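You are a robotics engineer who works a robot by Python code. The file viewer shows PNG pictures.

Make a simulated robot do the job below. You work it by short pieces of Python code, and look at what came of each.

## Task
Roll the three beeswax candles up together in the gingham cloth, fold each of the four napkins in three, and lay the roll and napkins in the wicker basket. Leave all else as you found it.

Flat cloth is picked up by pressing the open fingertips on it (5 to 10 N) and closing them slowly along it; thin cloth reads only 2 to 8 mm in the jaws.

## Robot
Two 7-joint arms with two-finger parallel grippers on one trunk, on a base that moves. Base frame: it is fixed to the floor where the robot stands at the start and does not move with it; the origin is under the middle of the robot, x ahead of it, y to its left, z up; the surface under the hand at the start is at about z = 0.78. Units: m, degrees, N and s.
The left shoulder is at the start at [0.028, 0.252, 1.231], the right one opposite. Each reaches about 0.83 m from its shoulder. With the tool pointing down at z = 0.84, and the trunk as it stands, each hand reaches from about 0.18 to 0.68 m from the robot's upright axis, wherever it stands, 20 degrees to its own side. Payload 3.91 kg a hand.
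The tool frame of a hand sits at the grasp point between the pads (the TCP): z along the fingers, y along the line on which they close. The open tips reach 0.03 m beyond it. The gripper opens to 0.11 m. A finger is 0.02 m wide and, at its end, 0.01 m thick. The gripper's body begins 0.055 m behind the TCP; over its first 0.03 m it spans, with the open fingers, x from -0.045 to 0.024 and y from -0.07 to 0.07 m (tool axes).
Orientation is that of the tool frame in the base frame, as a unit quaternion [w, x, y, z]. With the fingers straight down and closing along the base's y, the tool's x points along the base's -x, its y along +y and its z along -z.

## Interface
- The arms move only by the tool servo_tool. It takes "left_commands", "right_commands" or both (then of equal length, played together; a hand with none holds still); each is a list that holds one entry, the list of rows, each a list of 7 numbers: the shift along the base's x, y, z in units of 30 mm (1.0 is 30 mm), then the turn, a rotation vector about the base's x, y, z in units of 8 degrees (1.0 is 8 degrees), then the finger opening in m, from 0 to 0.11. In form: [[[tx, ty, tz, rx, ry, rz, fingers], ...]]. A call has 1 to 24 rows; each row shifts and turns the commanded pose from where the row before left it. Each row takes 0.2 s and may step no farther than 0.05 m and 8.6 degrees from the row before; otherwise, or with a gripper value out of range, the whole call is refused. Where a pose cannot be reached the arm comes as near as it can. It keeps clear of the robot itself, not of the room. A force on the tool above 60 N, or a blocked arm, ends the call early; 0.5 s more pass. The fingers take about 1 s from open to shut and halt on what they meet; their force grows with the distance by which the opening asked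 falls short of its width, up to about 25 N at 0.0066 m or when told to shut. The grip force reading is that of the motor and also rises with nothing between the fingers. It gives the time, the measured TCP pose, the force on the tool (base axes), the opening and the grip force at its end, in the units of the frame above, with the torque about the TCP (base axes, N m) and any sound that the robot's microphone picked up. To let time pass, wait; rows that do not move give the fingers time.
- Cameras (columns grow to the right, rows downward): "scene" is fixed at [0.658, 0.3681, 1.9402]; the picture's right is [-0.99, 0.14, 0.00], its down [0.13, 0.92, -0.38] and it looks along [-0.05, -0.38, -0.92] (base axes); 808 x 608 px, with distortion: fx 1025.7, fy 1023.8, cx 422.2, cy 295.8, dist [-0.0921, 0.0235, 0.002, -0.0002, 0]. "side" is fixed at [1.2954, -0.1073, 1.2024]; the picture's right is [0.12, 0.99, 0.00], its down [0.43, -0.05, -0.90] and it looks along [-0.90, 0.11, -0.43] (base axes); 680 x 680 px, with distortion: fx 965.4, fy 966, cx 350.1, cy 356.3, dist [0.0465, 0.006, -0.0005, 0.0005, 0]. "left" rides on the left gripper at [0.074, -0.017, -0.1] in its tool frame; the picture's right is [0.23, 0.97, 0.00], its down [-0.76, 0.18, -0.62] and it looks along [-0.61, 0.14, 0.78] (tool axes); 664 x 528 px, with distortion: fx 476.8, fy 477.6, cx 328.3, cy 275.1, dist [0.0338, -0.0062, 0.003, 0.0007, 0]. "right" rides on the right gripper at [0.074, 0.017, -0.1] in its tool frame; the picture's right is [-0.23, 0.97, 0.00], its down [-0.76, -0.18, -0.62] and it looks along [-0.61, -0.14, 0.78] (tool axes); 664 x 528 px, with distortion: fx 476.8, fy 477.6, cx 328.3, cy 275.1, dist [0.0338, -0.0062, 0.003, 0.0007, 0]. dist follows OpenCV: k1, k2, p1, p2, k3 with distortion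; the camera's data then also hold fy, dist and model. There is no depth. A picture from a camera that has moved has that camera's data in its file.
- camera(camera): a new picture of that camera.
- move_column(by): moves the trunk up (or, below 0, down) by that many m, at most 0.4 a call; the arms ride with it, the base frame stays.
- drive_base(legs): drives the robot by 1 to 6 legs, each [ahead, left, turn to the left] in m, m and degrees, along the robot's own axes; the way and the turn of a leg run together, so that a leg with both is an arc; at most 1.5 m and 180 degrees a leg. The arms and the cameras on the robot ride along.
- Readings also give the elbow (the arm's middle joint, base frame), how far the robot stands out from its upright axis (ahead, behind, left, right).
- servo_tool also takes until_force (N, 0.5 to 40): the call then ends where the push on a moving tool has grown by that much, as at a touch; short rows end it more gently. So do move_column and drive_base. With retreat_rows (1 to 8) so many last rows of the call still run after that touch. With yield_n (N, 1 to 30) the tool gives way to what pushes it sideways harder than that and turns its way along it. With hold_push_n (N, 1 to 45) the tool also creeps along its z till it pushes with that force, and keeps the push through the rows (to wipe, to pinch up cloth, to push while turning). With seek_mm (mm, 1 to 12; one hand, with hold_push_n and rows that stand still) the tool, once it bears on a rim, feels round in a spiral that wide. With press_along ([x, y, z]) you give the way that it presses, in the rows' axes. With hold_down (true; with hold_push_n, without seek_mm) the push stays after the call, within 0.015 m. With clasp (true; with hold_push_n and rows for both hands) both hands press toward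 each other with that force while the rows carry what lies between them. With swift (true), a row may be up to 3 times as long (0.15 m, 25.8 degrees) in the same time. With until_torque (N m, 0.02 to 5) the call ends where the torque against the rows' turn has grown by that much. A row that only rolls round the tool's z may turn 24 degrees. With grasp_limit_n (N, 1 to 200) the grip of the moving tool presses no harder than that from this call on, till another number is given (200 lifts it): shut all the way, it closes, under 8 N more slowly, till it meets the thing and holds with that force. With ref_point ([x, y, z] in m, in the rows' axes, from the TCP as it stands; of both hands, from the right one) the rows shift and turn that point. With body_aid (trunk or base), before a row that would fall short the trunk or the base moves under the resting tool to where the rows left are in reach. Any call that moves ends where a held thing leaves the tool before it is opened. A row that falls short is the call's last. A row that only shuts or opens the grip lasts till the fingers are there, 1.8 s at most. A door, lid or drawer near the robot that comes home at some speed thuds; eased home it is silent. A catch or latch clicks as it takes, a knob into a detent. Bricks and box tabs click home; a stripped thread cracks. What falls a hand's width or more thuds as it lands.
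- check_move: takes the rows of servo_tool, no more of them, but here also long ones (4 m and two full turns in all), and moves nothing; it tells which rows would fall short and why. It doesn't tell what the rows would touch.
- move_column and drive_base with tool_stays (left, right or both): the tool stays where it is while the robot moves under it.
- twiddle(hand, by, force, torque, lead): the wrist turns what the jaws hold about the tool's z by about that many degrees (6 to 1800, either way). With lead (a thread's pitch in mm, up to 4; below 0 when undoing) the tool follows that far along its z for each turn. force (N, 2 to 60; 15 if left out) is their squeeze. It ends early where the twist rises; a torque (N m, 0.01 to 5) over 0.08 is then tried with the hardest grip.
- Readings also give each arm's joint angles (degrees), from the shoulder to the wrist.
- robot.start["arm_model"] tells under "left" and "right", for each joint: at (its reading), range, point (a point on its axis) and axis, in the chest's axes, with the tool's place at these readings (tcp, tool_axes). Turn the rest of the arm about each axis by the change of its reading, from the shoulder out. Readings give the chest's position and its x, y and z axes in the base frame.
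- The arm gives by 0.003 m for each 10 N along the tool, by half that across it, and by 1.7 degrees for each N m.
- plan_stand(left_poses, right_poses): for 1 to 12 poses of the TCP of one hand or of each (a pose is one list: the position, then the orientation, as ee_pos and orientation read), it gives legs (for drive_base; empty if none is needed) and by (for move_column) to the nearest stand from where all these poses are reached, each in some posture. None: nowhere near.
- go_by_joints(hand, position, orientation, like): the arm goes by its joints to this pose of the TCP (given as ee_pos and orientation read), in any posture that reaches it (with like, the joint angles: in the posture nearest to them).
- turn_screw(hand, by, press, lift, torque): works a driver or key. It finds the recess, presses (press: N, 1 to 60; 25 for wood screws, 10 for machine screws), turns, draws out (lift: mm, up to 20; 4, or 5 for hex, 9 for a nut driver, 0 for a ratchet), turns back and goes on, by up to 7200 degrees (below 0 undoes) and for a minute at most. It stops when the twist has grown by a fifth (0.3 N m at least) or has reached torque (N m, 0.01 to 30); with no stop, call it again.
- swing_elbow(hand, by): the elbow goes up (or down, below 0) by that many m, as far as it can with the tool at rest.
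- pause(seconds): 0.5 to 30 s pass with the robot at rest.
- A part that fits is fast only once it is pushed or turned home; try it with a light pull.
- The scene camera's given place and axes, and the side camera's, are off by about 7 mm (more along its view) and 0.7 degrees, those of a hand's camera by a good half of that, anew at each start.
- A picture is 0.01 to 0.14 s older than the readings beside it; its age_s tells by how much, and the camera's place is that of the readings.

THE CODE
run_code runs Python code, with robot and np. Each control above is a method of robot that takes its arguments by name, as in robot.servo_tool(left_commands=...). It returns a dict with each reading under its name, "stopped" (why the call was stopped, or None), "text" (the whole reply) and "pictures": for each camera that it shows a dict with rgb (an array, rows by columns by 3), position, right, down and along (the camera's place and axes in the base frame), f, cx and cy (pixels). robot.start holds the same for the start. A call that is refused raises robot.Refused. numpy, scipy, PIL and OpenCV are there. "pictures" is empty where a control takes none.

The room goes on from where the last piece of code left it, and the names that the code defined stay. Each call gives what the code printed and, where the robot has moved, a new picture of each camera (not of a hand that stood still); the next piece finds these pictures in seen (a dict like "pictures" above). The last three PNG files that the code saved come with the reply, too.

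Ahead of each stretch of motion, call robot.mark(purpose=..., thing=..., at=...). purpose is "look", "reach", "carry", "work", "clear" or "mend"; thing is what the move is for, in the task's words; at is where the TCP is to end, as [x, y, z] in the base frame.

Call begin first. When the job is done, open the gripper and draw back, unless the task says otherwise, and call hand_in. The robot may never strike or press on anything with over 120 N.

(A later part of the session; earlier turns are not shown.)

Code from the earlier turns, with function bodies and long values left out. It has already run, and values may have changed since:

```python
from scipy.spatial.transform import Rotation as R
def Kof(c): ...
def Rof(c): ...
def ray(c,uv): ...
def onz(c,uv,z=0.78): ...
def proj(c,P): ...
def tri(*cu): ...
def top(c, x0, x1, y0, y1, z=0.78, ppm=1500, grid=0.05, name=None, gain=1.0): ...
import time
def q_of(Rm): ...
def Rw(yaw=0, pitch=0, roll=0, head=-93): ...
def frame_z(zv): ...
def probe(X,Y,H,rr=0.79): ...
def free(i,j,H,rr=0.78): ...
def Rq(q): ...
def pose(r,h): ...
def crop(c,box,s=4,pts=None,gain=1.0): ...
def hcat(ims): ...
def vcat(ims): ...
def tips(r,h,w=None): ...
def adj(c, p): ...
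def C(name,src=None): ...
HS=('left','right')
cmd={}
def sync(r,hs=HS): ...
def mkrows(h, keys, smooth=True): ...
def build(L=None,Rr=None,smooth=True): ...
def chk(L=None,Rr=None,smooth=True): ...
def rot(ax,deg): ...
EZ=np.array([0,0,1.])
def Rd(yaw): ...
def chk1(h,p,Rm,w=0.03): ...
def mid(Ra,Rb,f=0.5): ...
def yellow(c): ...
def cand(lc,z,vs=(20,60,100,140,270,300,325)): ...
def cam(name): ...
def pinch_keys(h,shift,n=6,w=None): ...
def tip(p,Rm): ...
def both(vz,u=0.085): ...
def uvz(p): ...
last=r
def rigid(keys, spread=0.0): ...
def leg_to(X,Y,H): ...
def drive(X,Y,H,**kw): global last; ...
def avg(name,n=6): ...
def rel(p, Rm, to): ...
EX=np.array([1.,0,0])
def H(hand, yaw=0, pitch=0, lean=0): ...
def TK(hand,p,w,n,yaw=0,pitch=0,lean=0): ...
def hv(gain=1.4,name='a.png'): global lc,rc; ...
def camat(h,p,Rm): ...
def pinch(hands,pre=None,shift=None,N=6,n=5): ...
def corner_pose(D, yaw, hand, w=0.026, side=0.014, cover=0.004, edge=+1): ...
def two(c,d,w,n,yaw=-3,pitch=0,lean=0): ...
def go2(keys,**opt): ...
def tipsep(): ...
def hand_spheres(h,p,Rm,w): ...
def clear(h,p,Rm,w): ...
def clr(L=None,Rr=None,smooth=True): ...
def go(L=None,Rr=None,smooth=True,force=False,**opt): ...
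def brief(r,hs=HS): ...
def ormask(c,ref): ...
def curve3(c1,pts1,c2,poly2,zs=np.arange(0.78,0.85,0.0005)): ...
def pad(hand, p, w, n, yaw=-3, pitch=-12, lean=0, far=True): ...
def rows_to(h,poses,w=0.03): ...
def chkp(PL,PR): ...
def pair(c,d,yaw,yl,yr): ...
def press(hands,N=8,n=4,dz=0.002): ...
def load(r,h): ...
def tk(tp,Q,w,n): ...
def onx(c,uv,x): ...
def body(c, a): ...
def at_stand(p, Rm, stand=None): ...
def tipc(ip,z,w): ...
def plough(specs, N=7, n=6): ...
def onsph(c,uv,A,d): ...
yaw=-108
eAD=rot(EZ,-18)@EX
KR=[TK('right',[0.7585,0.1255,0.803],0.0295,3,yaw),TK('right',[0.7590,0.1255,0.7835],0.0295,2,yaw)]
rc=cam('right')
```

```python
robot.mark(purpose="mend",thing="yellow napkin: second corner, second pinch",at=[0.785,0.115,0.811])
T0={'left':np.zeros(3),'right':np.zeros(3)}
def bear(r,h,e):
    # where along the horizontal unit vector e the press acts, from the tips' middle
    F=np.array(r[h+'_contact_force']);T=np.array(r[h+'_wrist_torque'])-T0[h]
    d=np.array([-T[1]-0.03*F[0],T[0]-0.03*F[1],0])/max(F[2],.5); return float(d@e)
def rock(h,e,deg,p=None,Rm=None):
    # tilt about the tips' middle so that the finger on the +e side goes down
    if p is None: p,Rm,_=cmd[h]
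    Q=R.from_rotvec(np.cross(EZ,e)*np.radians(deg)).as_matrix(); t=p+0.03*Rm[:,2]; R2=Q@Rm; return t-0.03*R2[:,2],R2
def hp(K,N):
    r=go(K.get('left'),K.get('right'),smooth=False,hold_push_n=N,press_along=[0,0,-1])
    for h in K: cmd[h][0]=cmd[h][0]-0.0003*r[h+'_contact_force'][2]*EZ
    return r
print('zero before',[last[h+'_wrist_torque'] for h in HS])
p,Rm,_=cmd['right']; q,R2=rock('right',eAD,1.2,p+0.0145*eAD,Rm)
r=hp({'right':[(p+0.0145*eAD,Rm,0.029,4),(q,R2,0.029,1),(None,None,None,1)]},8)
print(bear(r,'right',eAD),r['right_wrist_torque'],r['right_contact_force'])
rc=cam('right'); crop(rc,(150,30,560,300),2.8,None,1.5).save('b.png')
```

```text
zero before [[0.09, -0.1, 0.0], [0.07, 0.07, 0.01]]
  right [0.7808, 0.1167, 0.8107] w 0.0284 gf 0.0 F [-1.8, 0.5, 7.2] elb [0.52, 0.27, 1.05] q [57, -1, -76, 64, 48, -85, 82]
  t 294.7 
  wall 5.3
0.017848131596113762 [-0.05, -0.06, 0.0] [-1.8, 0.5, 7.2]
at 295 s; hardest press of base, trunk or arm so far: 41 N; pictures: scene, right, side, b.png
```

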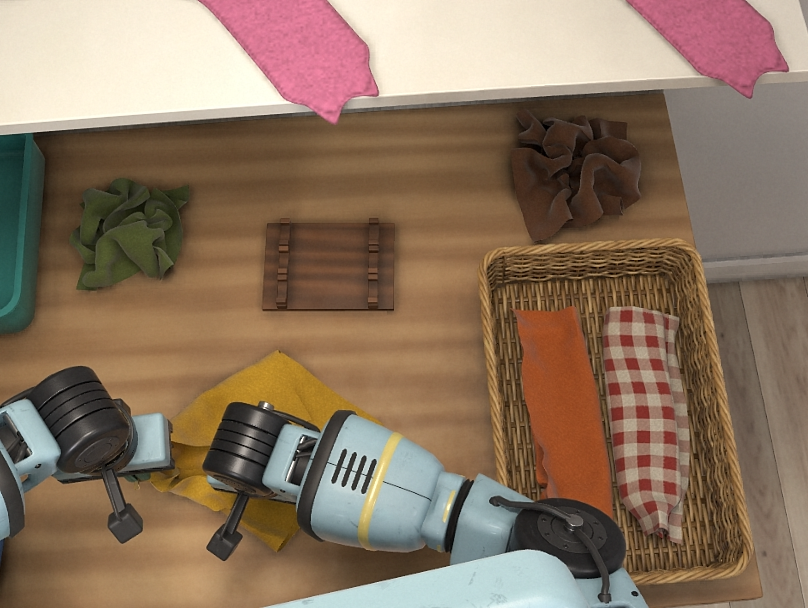

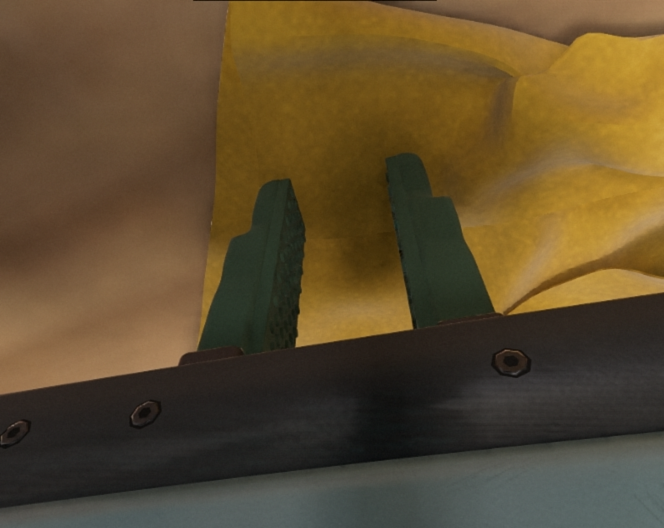

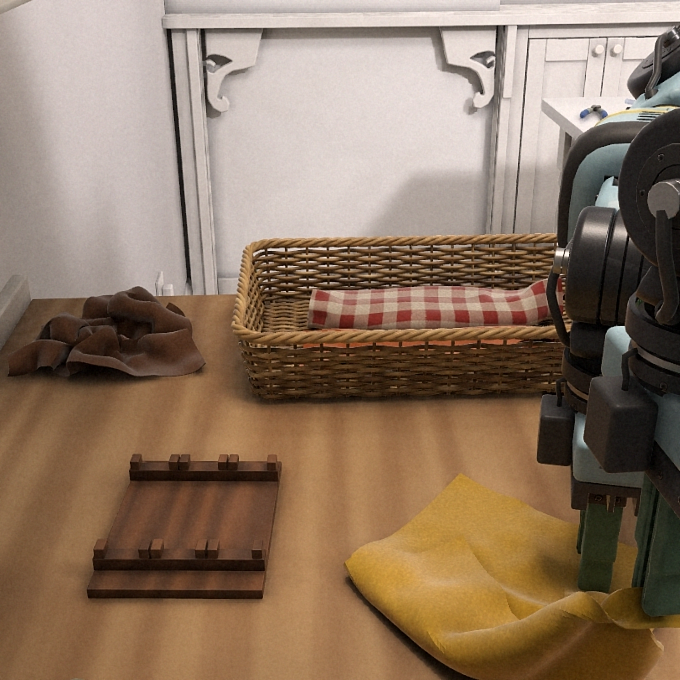

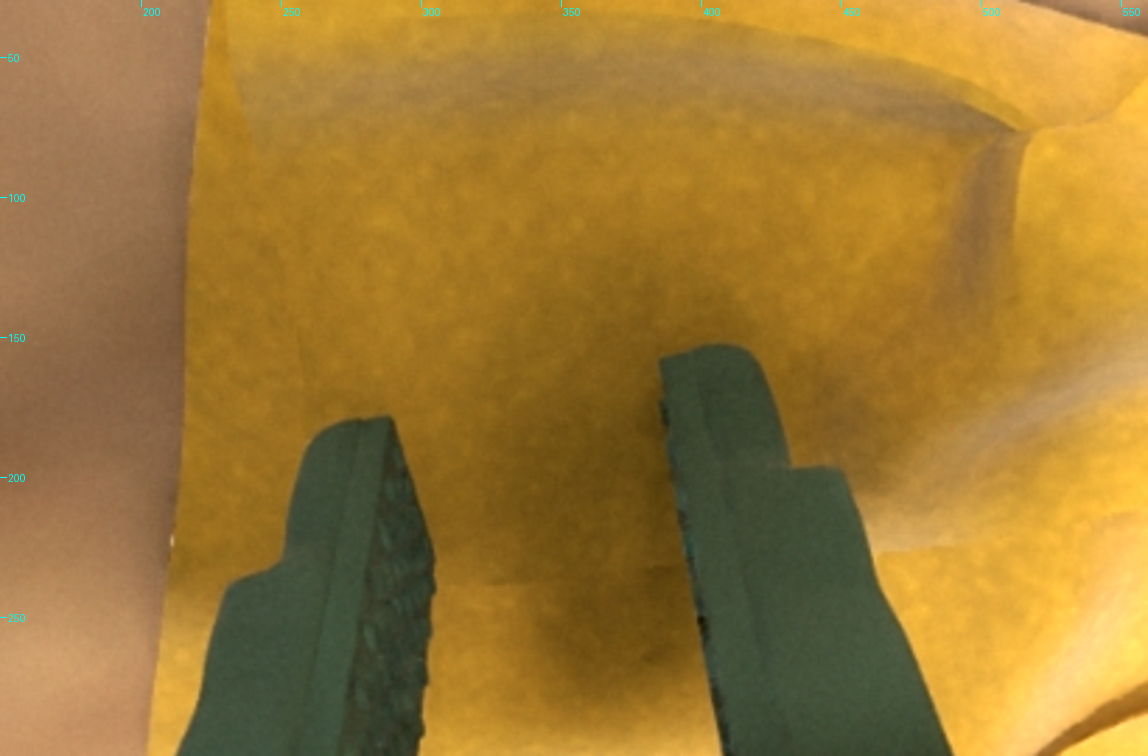

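```python
T0['right']=np.array([0.04,0.0,0.0])
q,R2=rock('right',eAD,-0.6)
r=hp({'right':[(q,R2,None,1),(None,None,None,1)]},10)
print(bear(r,'right',eAD),r['right_wrist_torque'],r['right_contact_force']); print(pose(r,'right')[1].round(4))
```

```text
right [0.7806, 0.1168, 0.8104] w 0.0286 gf 0.0 F [-1.7, 0.5, 9.0] elb [0.52, 0.27, 1.05] q [56, -1, -76, 64, 48, -84, 81]
  t 295.3 
  wall 2.0
-0.005719675505087762 [0.04, 0.11, 0.0] [-1.7, 0.5, 9.0]
[[ 0.3086  0.9511 -0.0093]
 [ 0.9512 -0.3087 -0.0043]
 [-0.0069 -0.0075 -0.9999]]
at 295 s; hardest press of base, trunk or arm so far: 41 N; pictures: scene, side
```

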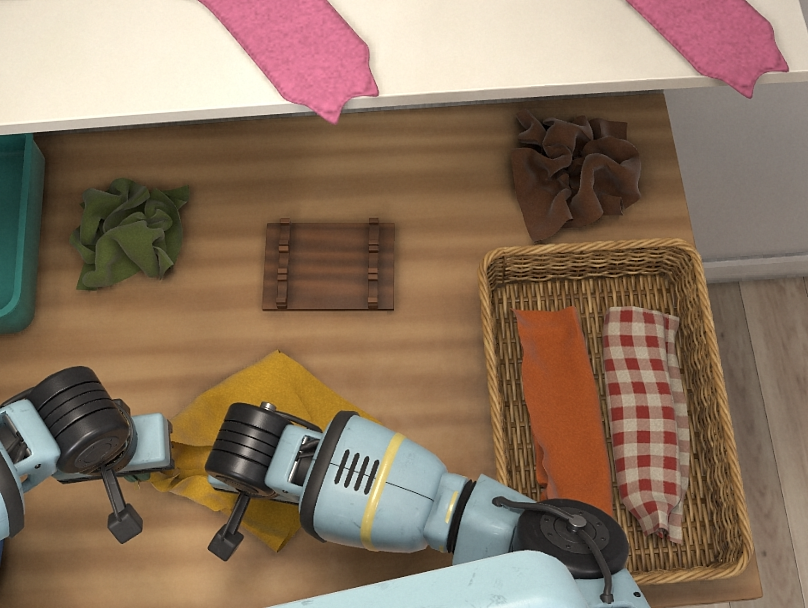

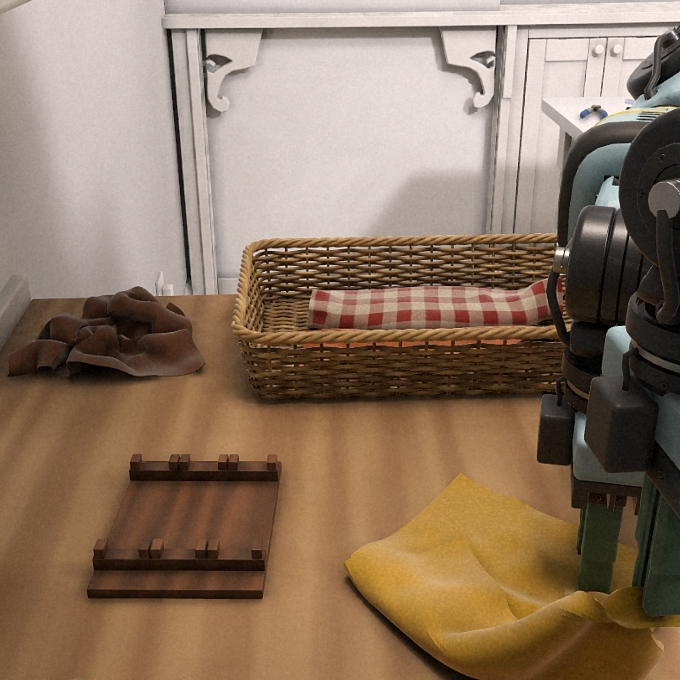

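```python
def shut(shift,N=10,n=5):
    K={}
    for h,s in shift.items():
        p=cmd[h][0]; s=np.array(s); K[h]=[(p+0.8*s,None,0.007,n),(p+s,None,0.0,1),(None,None,0.0,2)]
    return hp(K,N)
r=shut({'right':0.003*eAD})
rc=cam('right'); crop(rc,(150,30,560,300),2.8,None,1.5).save('b.png')
```

```text
right [0.7835, 0.1163, 0.8104] w 0.0018 gf 24.3 F [-1.6, 0.9, 9.4] elb [0.52, 0.27, 1.05] q [57, -1, -76, 63, 48, -84, 81]
  t 298.3 
  wall 8.7
at 298 s; hardest press of base, trunk or arm so far: 41 N; pictures: scene, right, side, b.png
```

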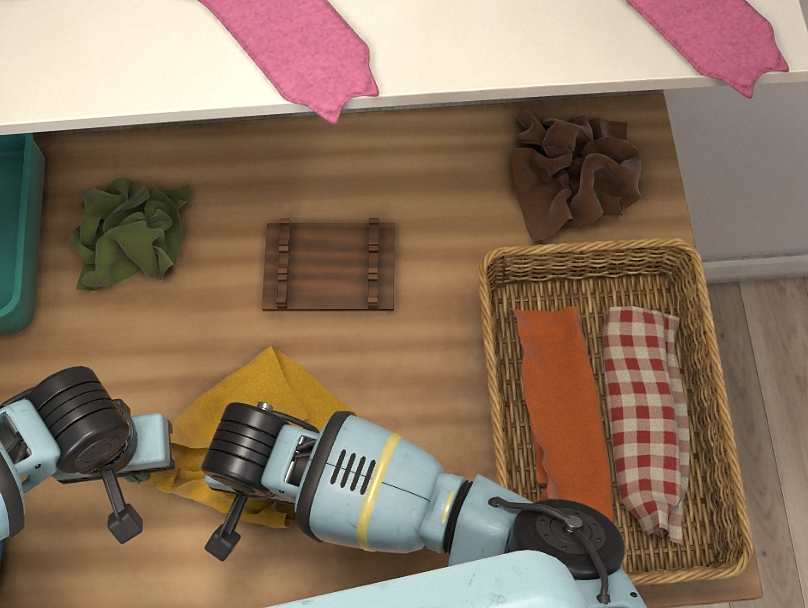

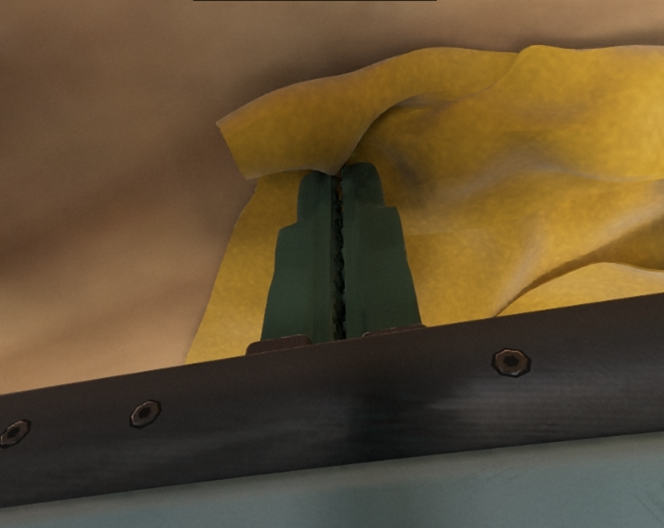

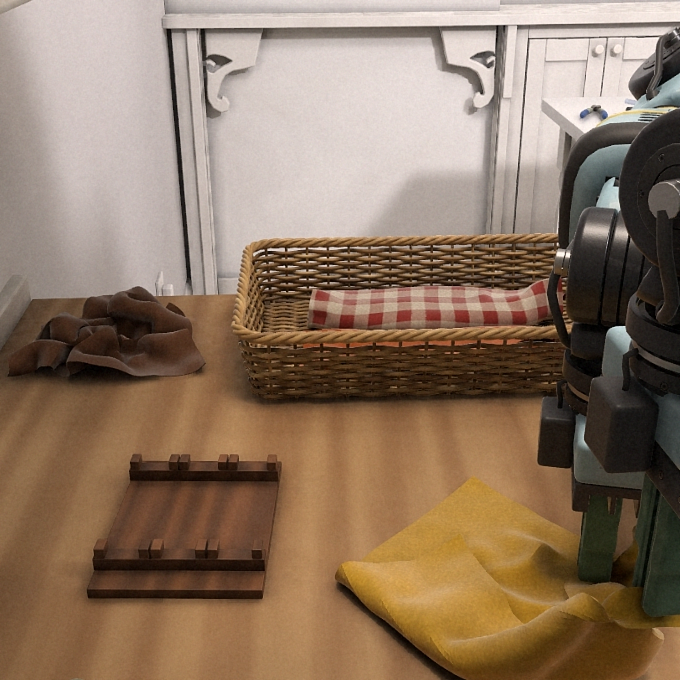

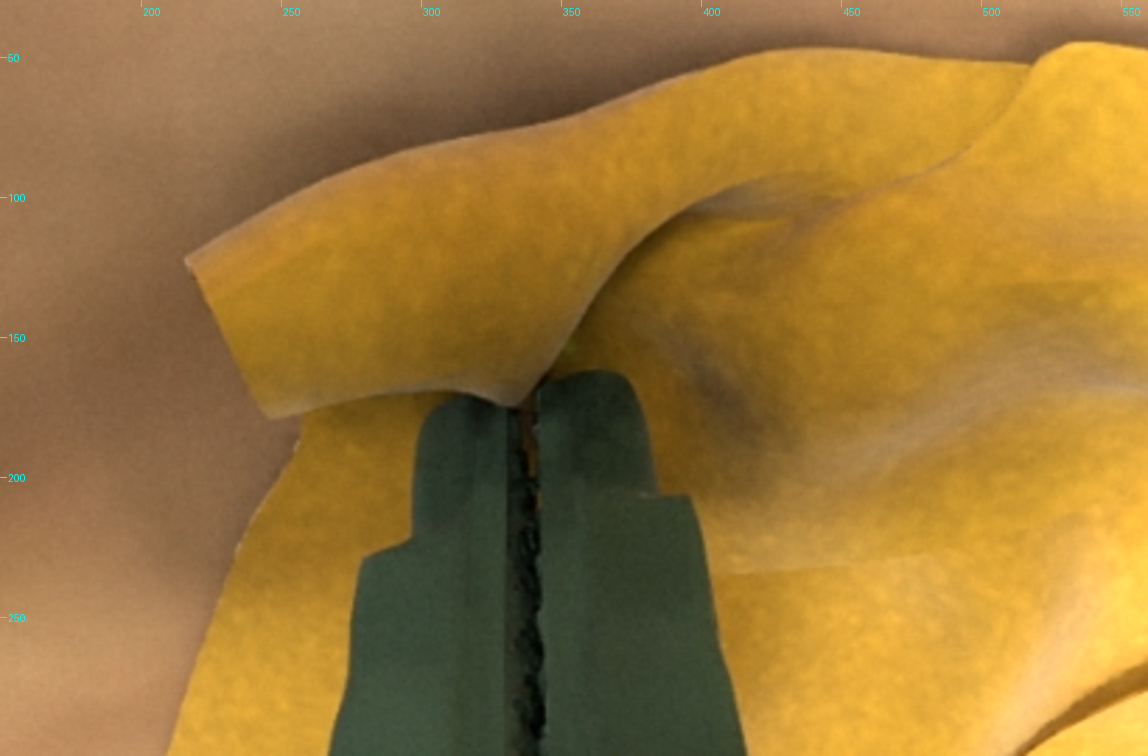

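```python
def G(hand,yaw,tilt): return rot(EX,-tilt)@H(hand,yaw)
def GK(hand,p,w,n,yaw,tilt=0):
    Rm=G(hand,yaw,tilt); return (tip(p,Rm),Rm,w,n)
def side2(c,d,w,n,tilt=0,yaw=0,tl=None):
    e=rot(EZ,yaw)@EX; c=np.array(c,float)
    return GK('left',c+e*d/2,w,n,90+yaw,tilt if tl is None else tl),GK('right',c-e*d/2,w,n,-90+yaw,tilt)
def gos(keys,**opt):
    KK=[side2(*k) for k in keys]; return go([k[0] for k in KK],[k[1] for k in KK],**opt)
robot.mark(purpose="work",thing="yellow napkin: hang flat by two corners",at=[0.745,0.02,1.09])
KL=[GK('left',[0.915,0.092,0.880],0.0,2,90),GK('left',[0.895,0.08,0.93],0.0,3,90,6),side2([0.76,0.04,1.01],0.19,0.0,4,20)[0],side2([0.745,0.0,1.065],0.195,0.0,4,32)[0]]
KR=[GK('right',[0.778,0.116,0.815],0.0,2,-105),GK('right',[0.725,0.09,0.91],0.0,3,-95,6),side2([0.76,0.04,1.01],0.19,0.0,4,20)[1],side2([0.745,0.0,1.065],0.195,0.0,4,32)[1]]
print(clr(KL,KR)); r=go(KL,KR)
```

```text
{'left': [0.331, 0.132, 0.174], 'right': [0.173, 0.12, 0.097]}
  off left [1.4 2.2 3.7] 0.3
  off right [ 0.5  0.4 -2.1] 0.5
  left [0.8439, 0.0181, 1.0941] w 0.0021 gf 23.4 F [-1.1, -0.1, -0.7] elb [1.13, 0.24, 1.29] q [104, 28, -100, 103, 63, -74, 79]
  right [0.648, 0.0163, 1.0883] w 0.0016 gf 24.6 F [1.5, -0.3, 0.4] elb [0.37, 0.23, 1.17] q [78, 25, -68, 103, 45, -96, 68]
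  t 302.1 
  wall 13.4
at 302 s; hardest press of base, trunk or arm so far: 41 N; pictures: scene, right, left, side
```

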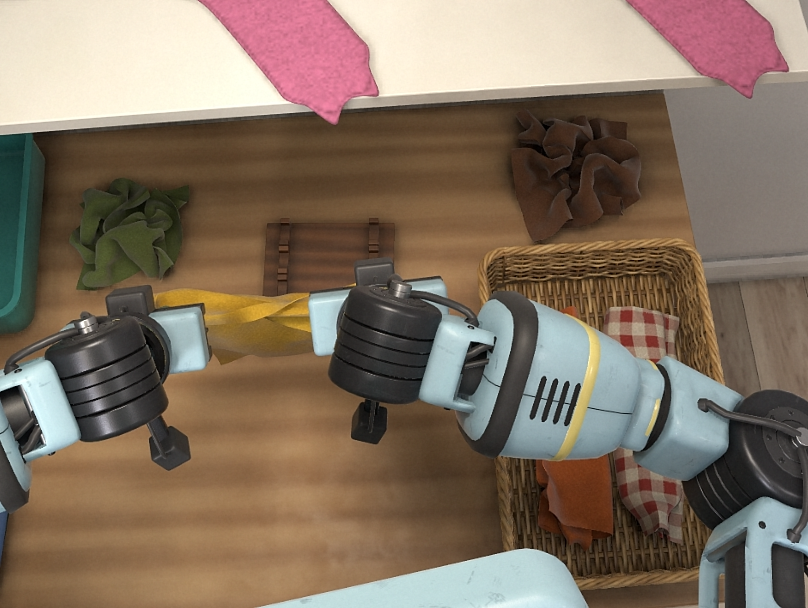

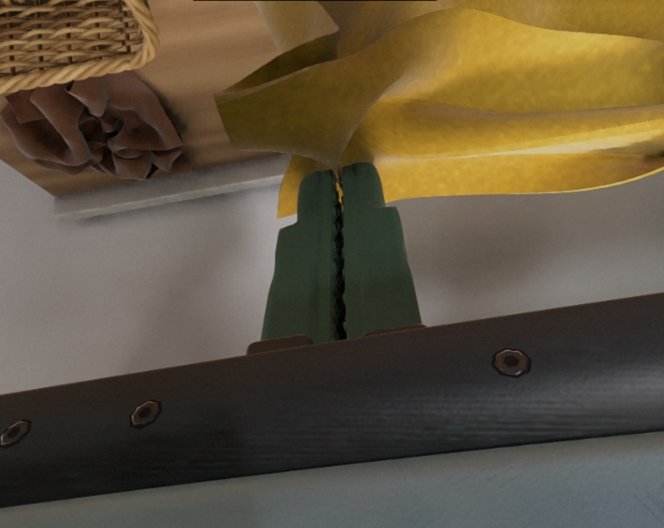

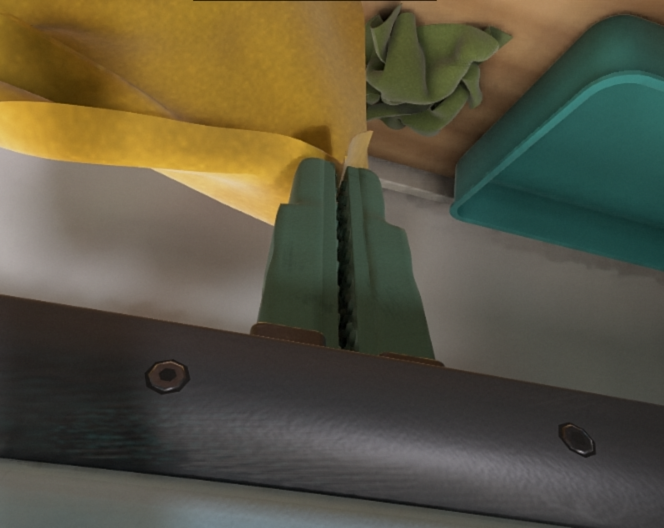

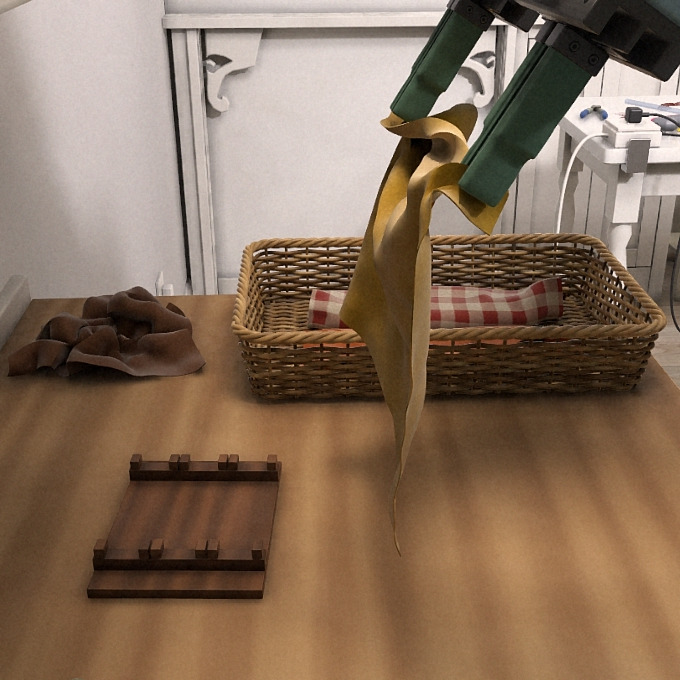

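```python
time.sleep(0.5)
sd=avg('side',3); sc=avg('scene',3)
hcat([crop(sd,(320,80,520,580),2,None,1.5),crop(sc,(140,260,340,390),5,None,1.3)]).save('a.png')
for x in (0.84,0.87,0.89): print(onx(sd,(400,555),x))
for x in (0.61,0.64,0.67): print(onx(sd,(342,318),x),onx(sd,(397,450),x))
print(tipsep())
```

```text
[ 0.84       -0.02362805  0.85260335]
[ 0.87       -0.02914004  0.87564661]
[ 0.89       -0.0328147   0.89100878]
[ 0.61       -0.03207542  0.90614258] [0.61       0.01373736 0.78386804]
[ 0.64       -0.035368    0.91910978] [0.64       0.00843955 0.80218721]
[ 0.67       -0.03866058  0.93207699] [0.67       0.00314173 0.82050638]
([array([0.84388819, 0.00205361, 1.06875215]), array([6.47790182e-01, 4.02247454e-04, 1.06285953e+00])], np.float64(0.19619347553375804))
at 303 s; hardest press of base, trunk or arm so far: 41 N; pictures: a.png
```

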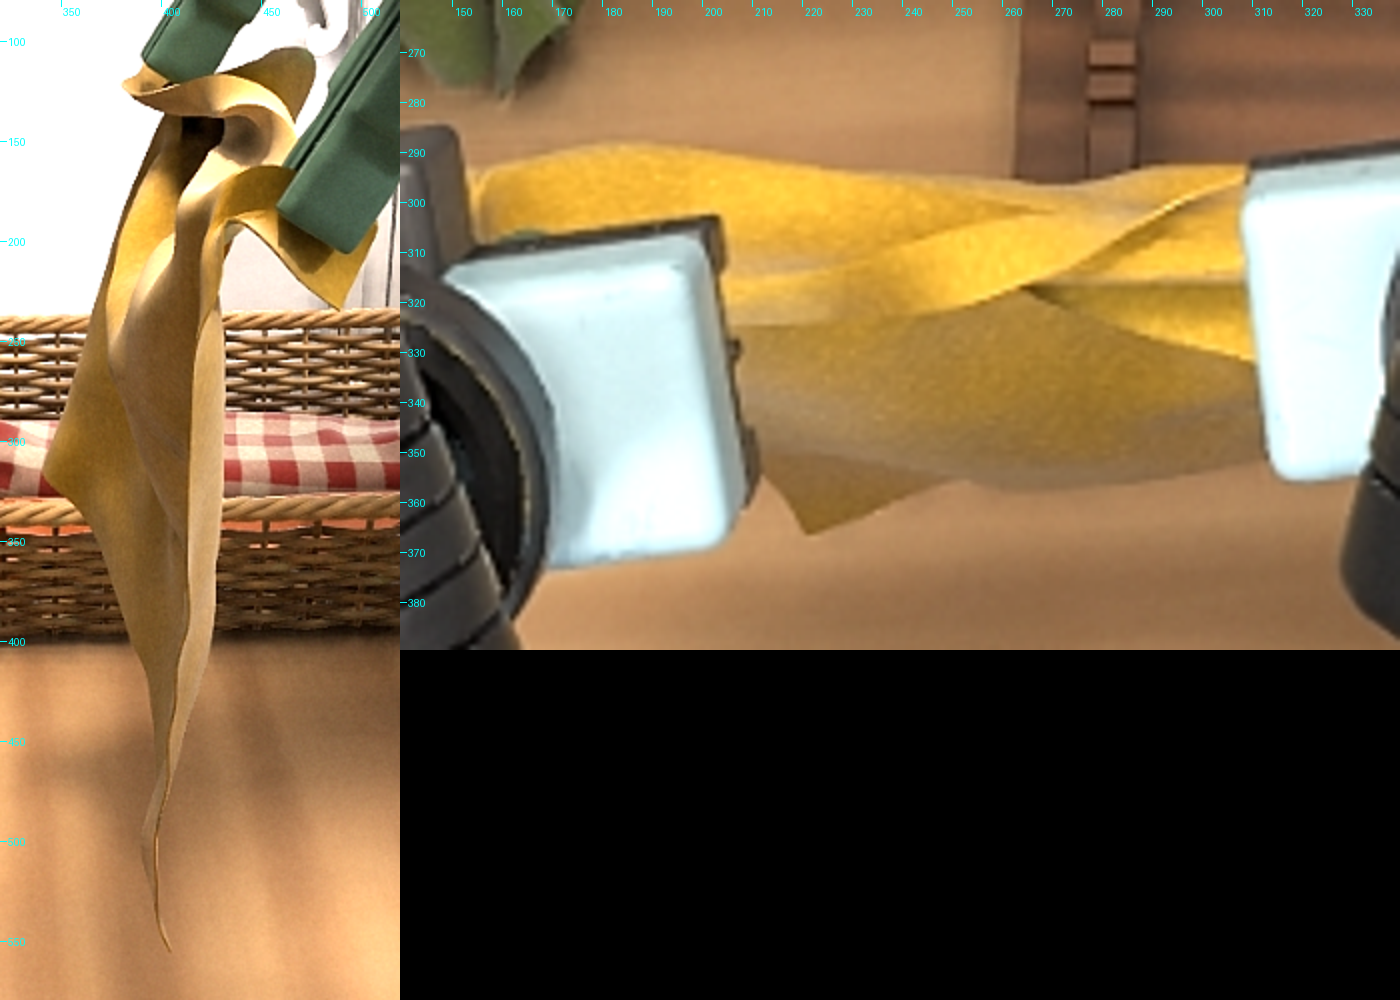

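```python
rc=avg('right',5); sd=avg('side',8)
crop(rc,(190,0,520,240),4,None,1.9).save('a.png')
crop(sd,(365,85,520,245),7,None,1.7).save('b.png')
print(tri((sc,(221,366)),(sd,(400,555))))
```

```text
(array([ 0.83213782, -0.0229935 ,  0.84702216]), [0.0008, 0.0008])
at 303 s; hardest press of base, trunk or arm so far: 41 N; pictures: a.png, b.png
```

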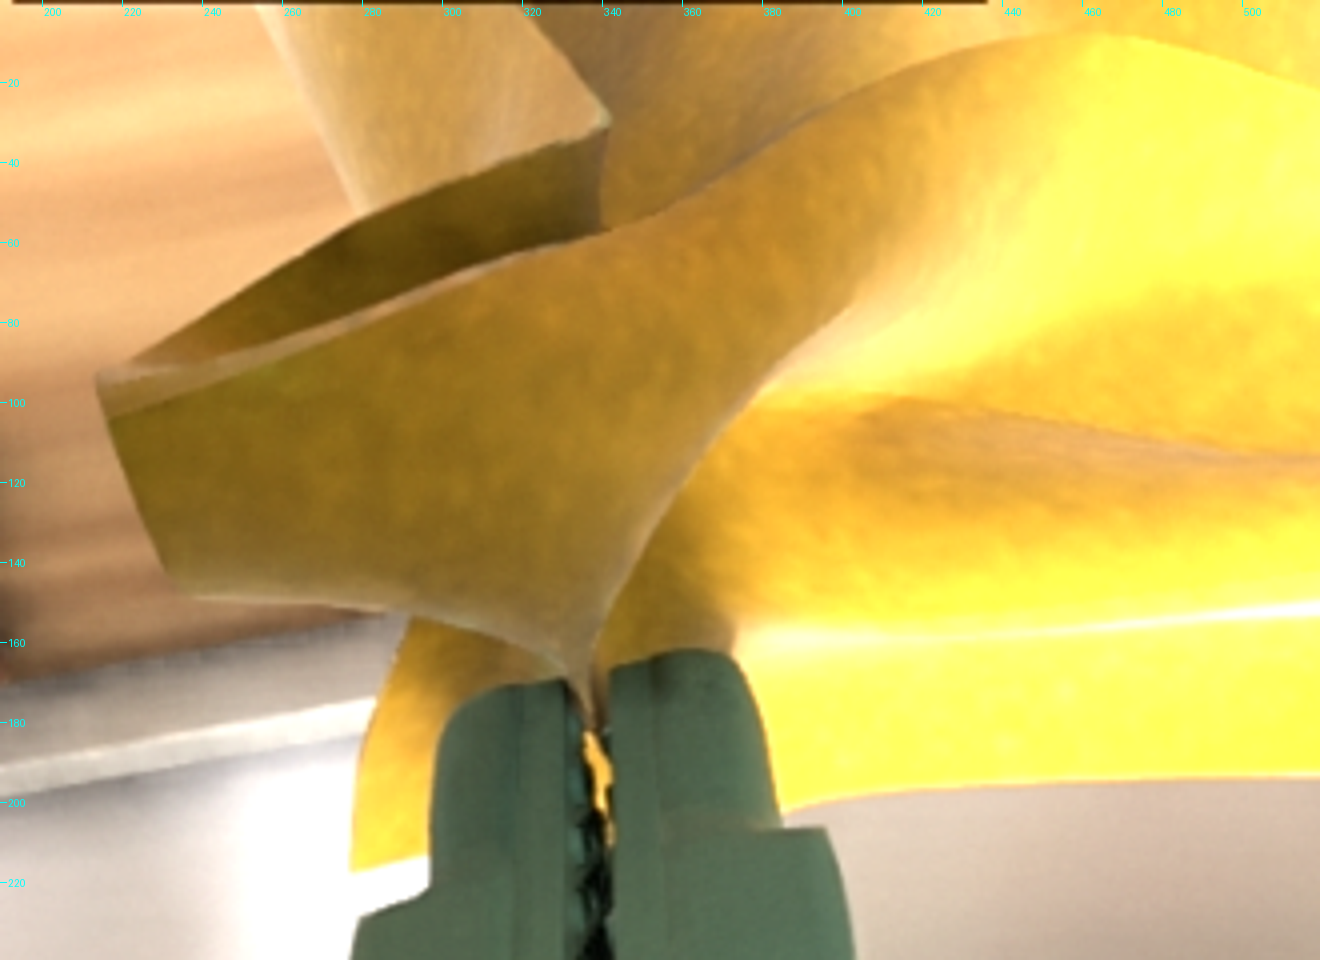

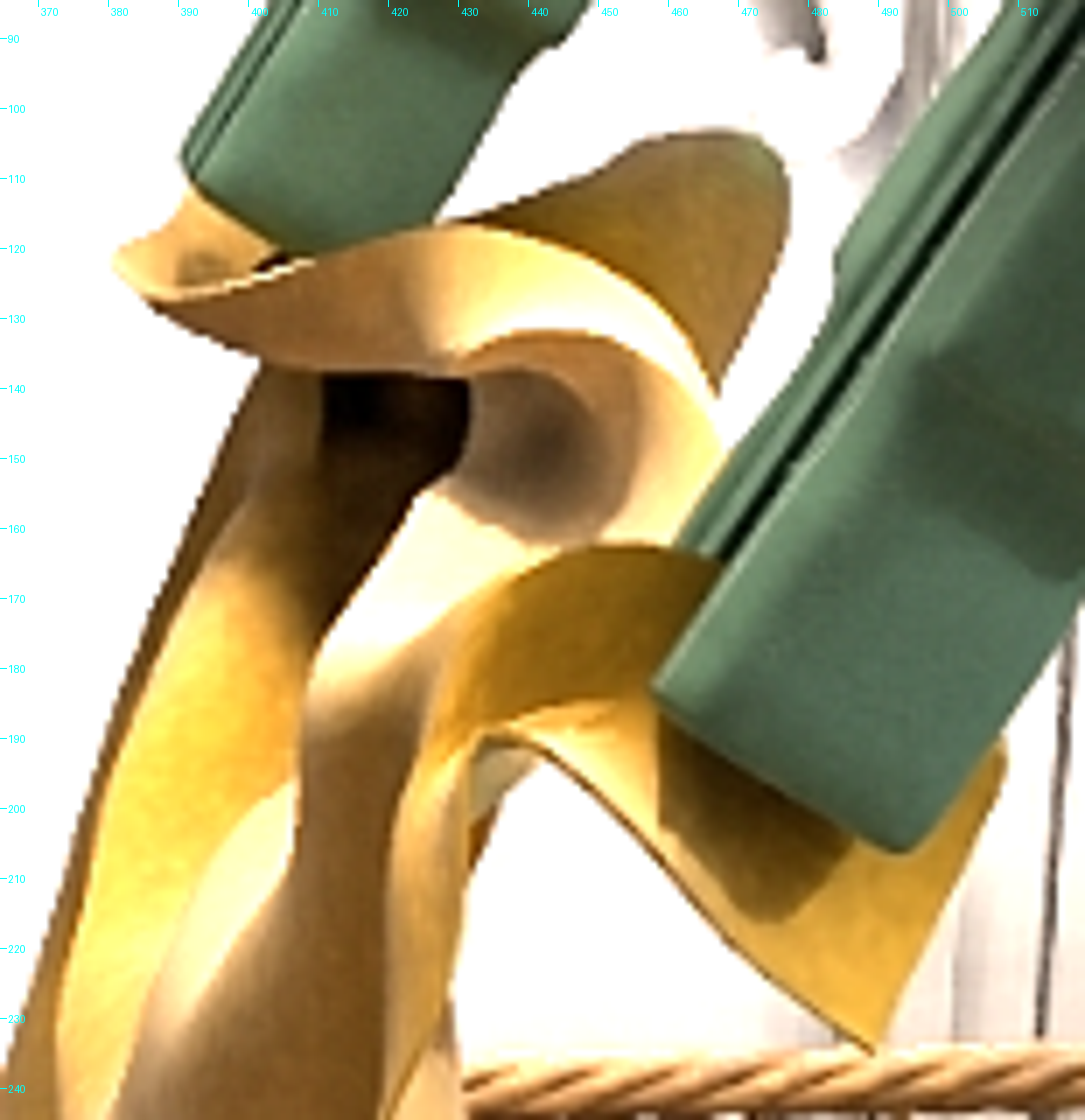

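```python
robot.mark(purpose="work",thing="yellow napkin: let the pleat fall out",at=[0.65,0.02,1.06])
KL=[GK('left',[0.841,0.0,1.052],0.0,6,90,10)]
KR=[GK('right',[0.652,0.0,1.056],0.0,6,-90,80)]
print(clr(KL,KR)); r=go(KL,KR)
time.sleep(0.7); sd=cam('side'); crop(sd,(320,80,560,620),2,None,1.5).save('a.png')
```

```text
{'left': [0.35, 0.09, 0.34], 'right': [0.16, 0.134, 0.191]}
  off left [1.5 1.7 3.8] 0.6
  left [0.8425, 0.0069, 1.0853] w 0.0021 gf 23.9 F [-0.5, -0.5, -0.2] elb [1.09, 0.23, 1.29] q [102, 22, -97, 83, 87, -81, 60]
  right [0.652, 0.0297, 1.0597] w 0.0016 gf 24.6 F [-0.2, -0.9, -0.1] elb [0.35, 0.26, 1.11] q [67, 30, -88, 115, -19, -87, 90]
  t 304.7 
  wall 6.1
at 305 s; hardest press of base, trunk or arm so far: 41 N; pictures: scene, right, left, side, a.png
```

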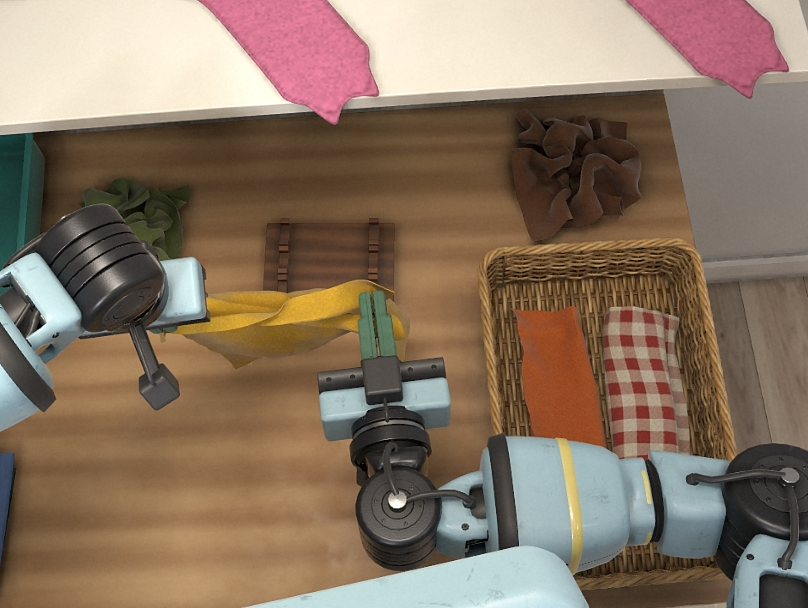

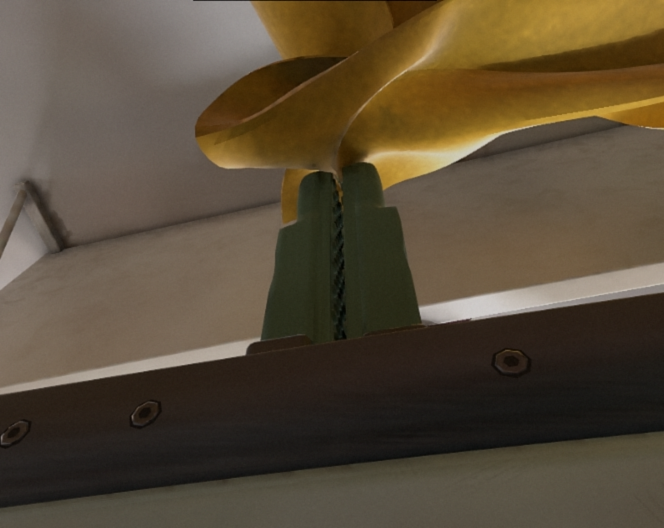

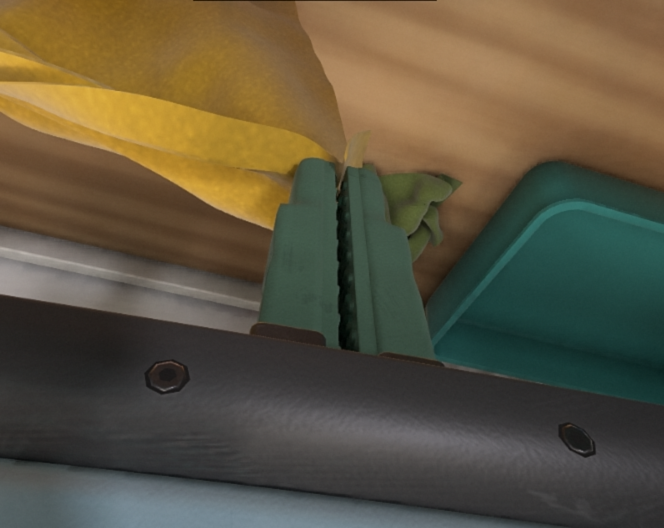

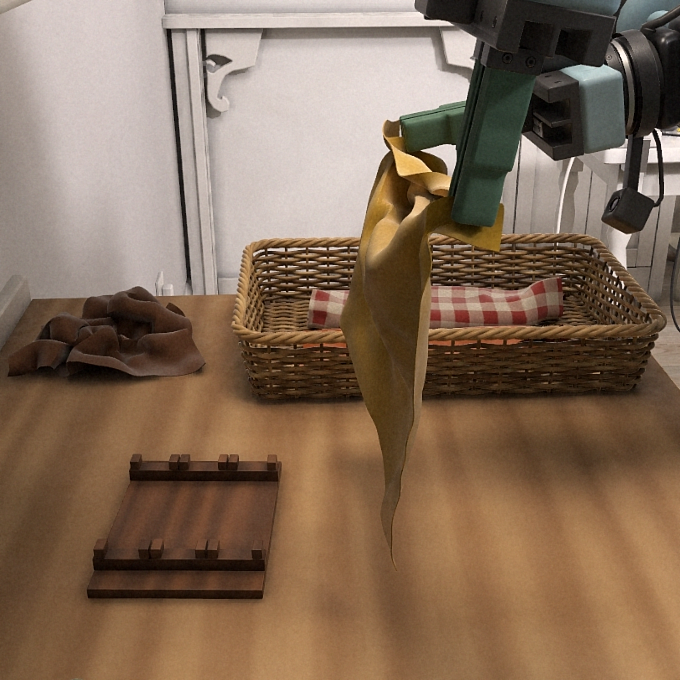

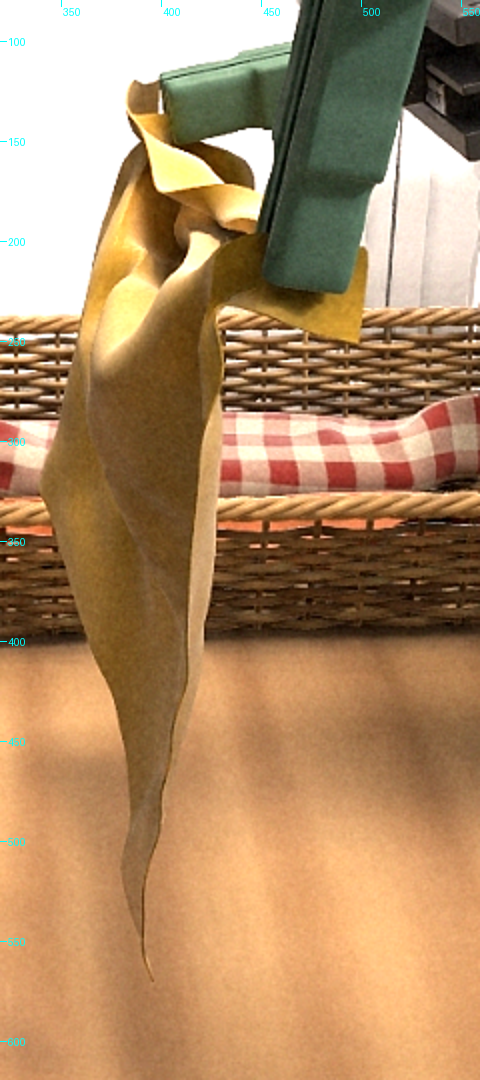

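```python
robot.mark(purpose="work",thing="yellow napkin: lay flat",at=[0.76,0.2,0.82])
KL=[GK('left',[0.85,-0.012,1.025],0.0,3,90,10),GK('left',[0.85,0.018,0.992],0.0,2,90,10),GK('left',[0.85,0.098,0.922],0.0,4,90,8),GK('left',[0.85,0.168,0.862],0.0,3,90,4),GK('left',[0.85,0.236,0.785],0.0,4,90,0)]
KR=[GK('right',[0.675,-0.012,0.957],0.0,3,-90,66),GK('right',[0.675,0.016,0.925],0.0,2,-90,56),GK('right',[0.675,0.090,0.857],0.0,4,-90,32),GK('right',[0.675,0.143,0.817],0.0,3,-90,14),GK('right',[0.675,0.163,0.792],0.0,4,-90,0)]
print(clr(KL,KR)); r=go(KL,KR)
sc=avg('scene',3); top(sc,0.55,0.93,-0.06,0.26,z=0.785,ppm=2500,grid=0.05,gain=1.3,name='b.png')
```

```text
{'left': [0.241, 0.083, 0.088], 'right': [0.074, 0.181, 0.095]}
  off left [1.8 1.6 4.2] 0.5
  left [0.8518, 0.2376, 0.8192] w 0.0021 gf 24.4 F [-0.6, -0.6, 0.0] elb [1.13, 0.26, 1.15] q [77, 28, -114, 110, 59, -66, 91]
  right [0.6751, 0.1632, 0.8203] w 0.0016 gf 24.2 F [0.4, 0.0, 0.1] elb [0.39, 0.28, 1.05] q [55, 21, -80, 93, 51, -86, 71]
  t 309.5 
  wall 18.8
at 310 s; hardest press of base, trunk or arm so far: 41 N; pictures: scene, right, left, side, b.png
```

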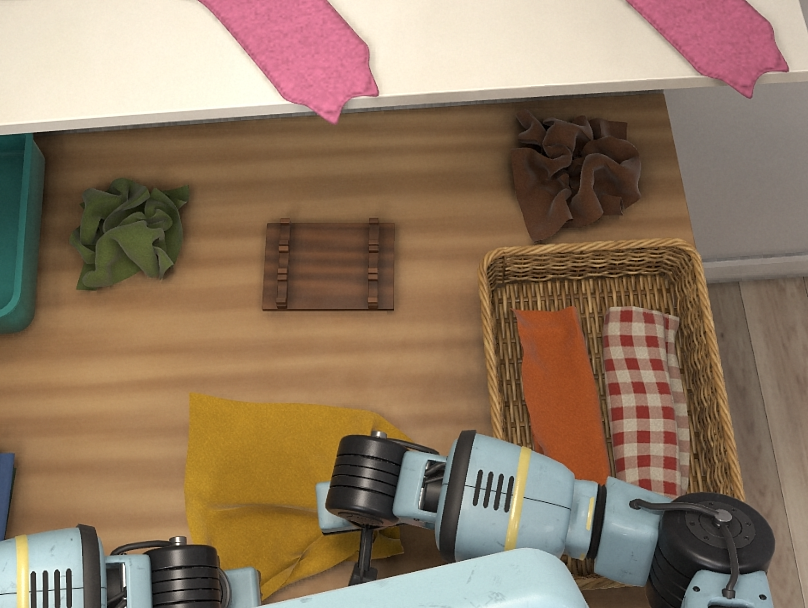

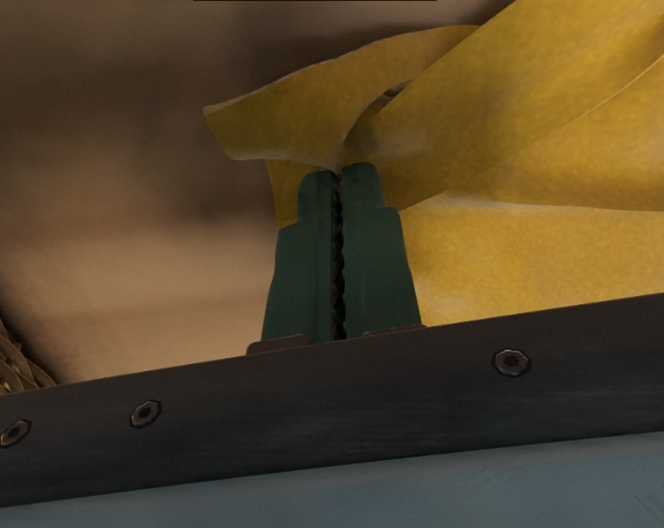

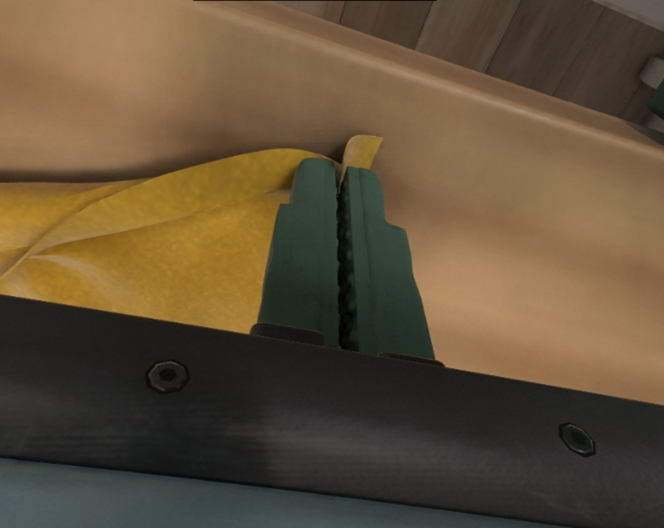

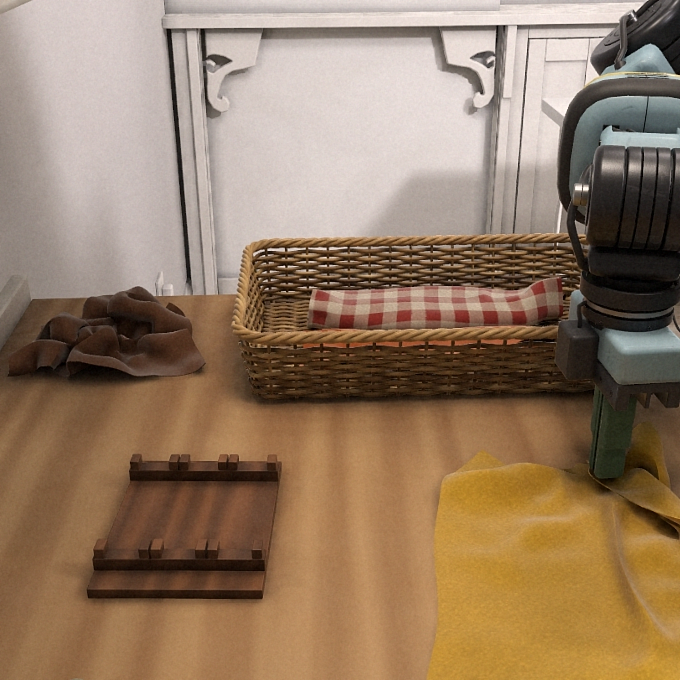

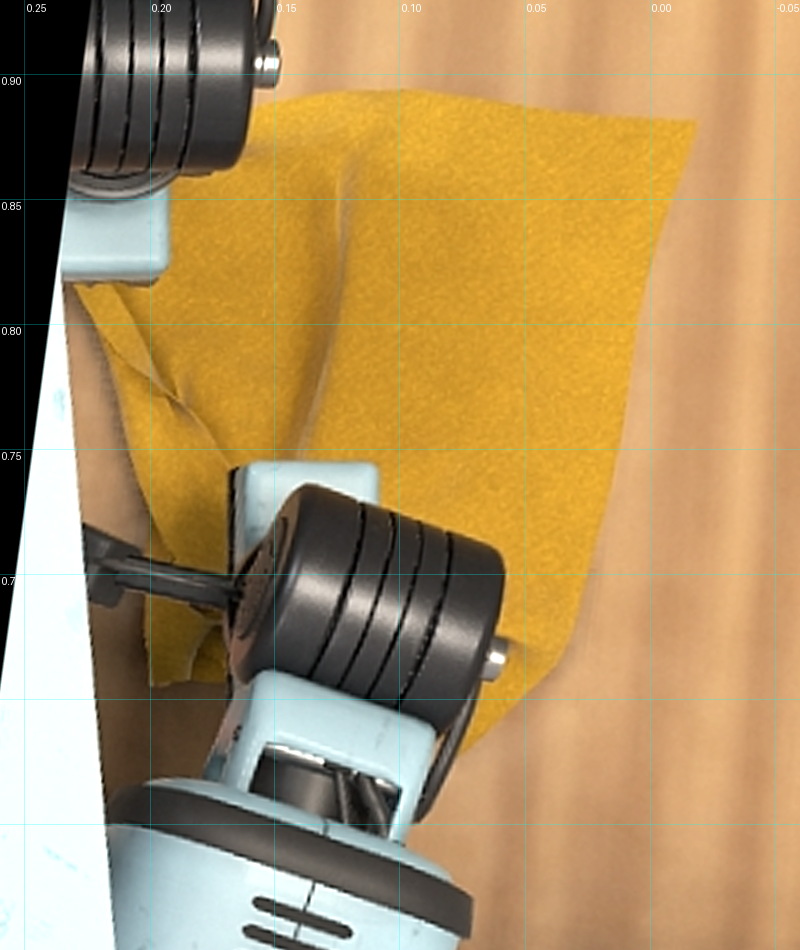

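```python
robot.mark(purpose="clear",thing="yellow napkin: right corner",at=[0.64,0.13,0.88])
KR=[GK('right',[0.670,0.163,0.797],0.03,3,-90,0),GK('right',[0.665,0.158,0.83],0.04,2,-78,0),GK('right',[0.648,0.135,0.858],0.045,8,-12,0)]
print(clr(None,KR)); r=go(None,KR)
sc=avg('scene',3); rc=cam('right'); hcat([top(sc,0.55,0.93,-0.06,0.28,z=0.785,ppm=2200,grid=0.05,gain=1.3),top(rc,0.55,0.93,-0.06,0.28,z=0.785,ppm=2200,grid=0.05,gain=1.3)]).save('b.png')
```

```text
{'right': [0.071, 0.209, 0.096]}
  off right [-0.7  0.5 -2. ] 0.6
  right [0.6473, 0.1355, 0.886] w 0.0458 gf 0.1 F [0.5, 0.2, -0.2] elb [0.37, 0.25, 1.12] q [69, 27, -87, 98, 64, -84, -5]
  t 312.7 
  wall 8.0
at 313 s; hardest press of base, trunk or arm so far: 41 N; pictures: scene, right, side, b.png
```

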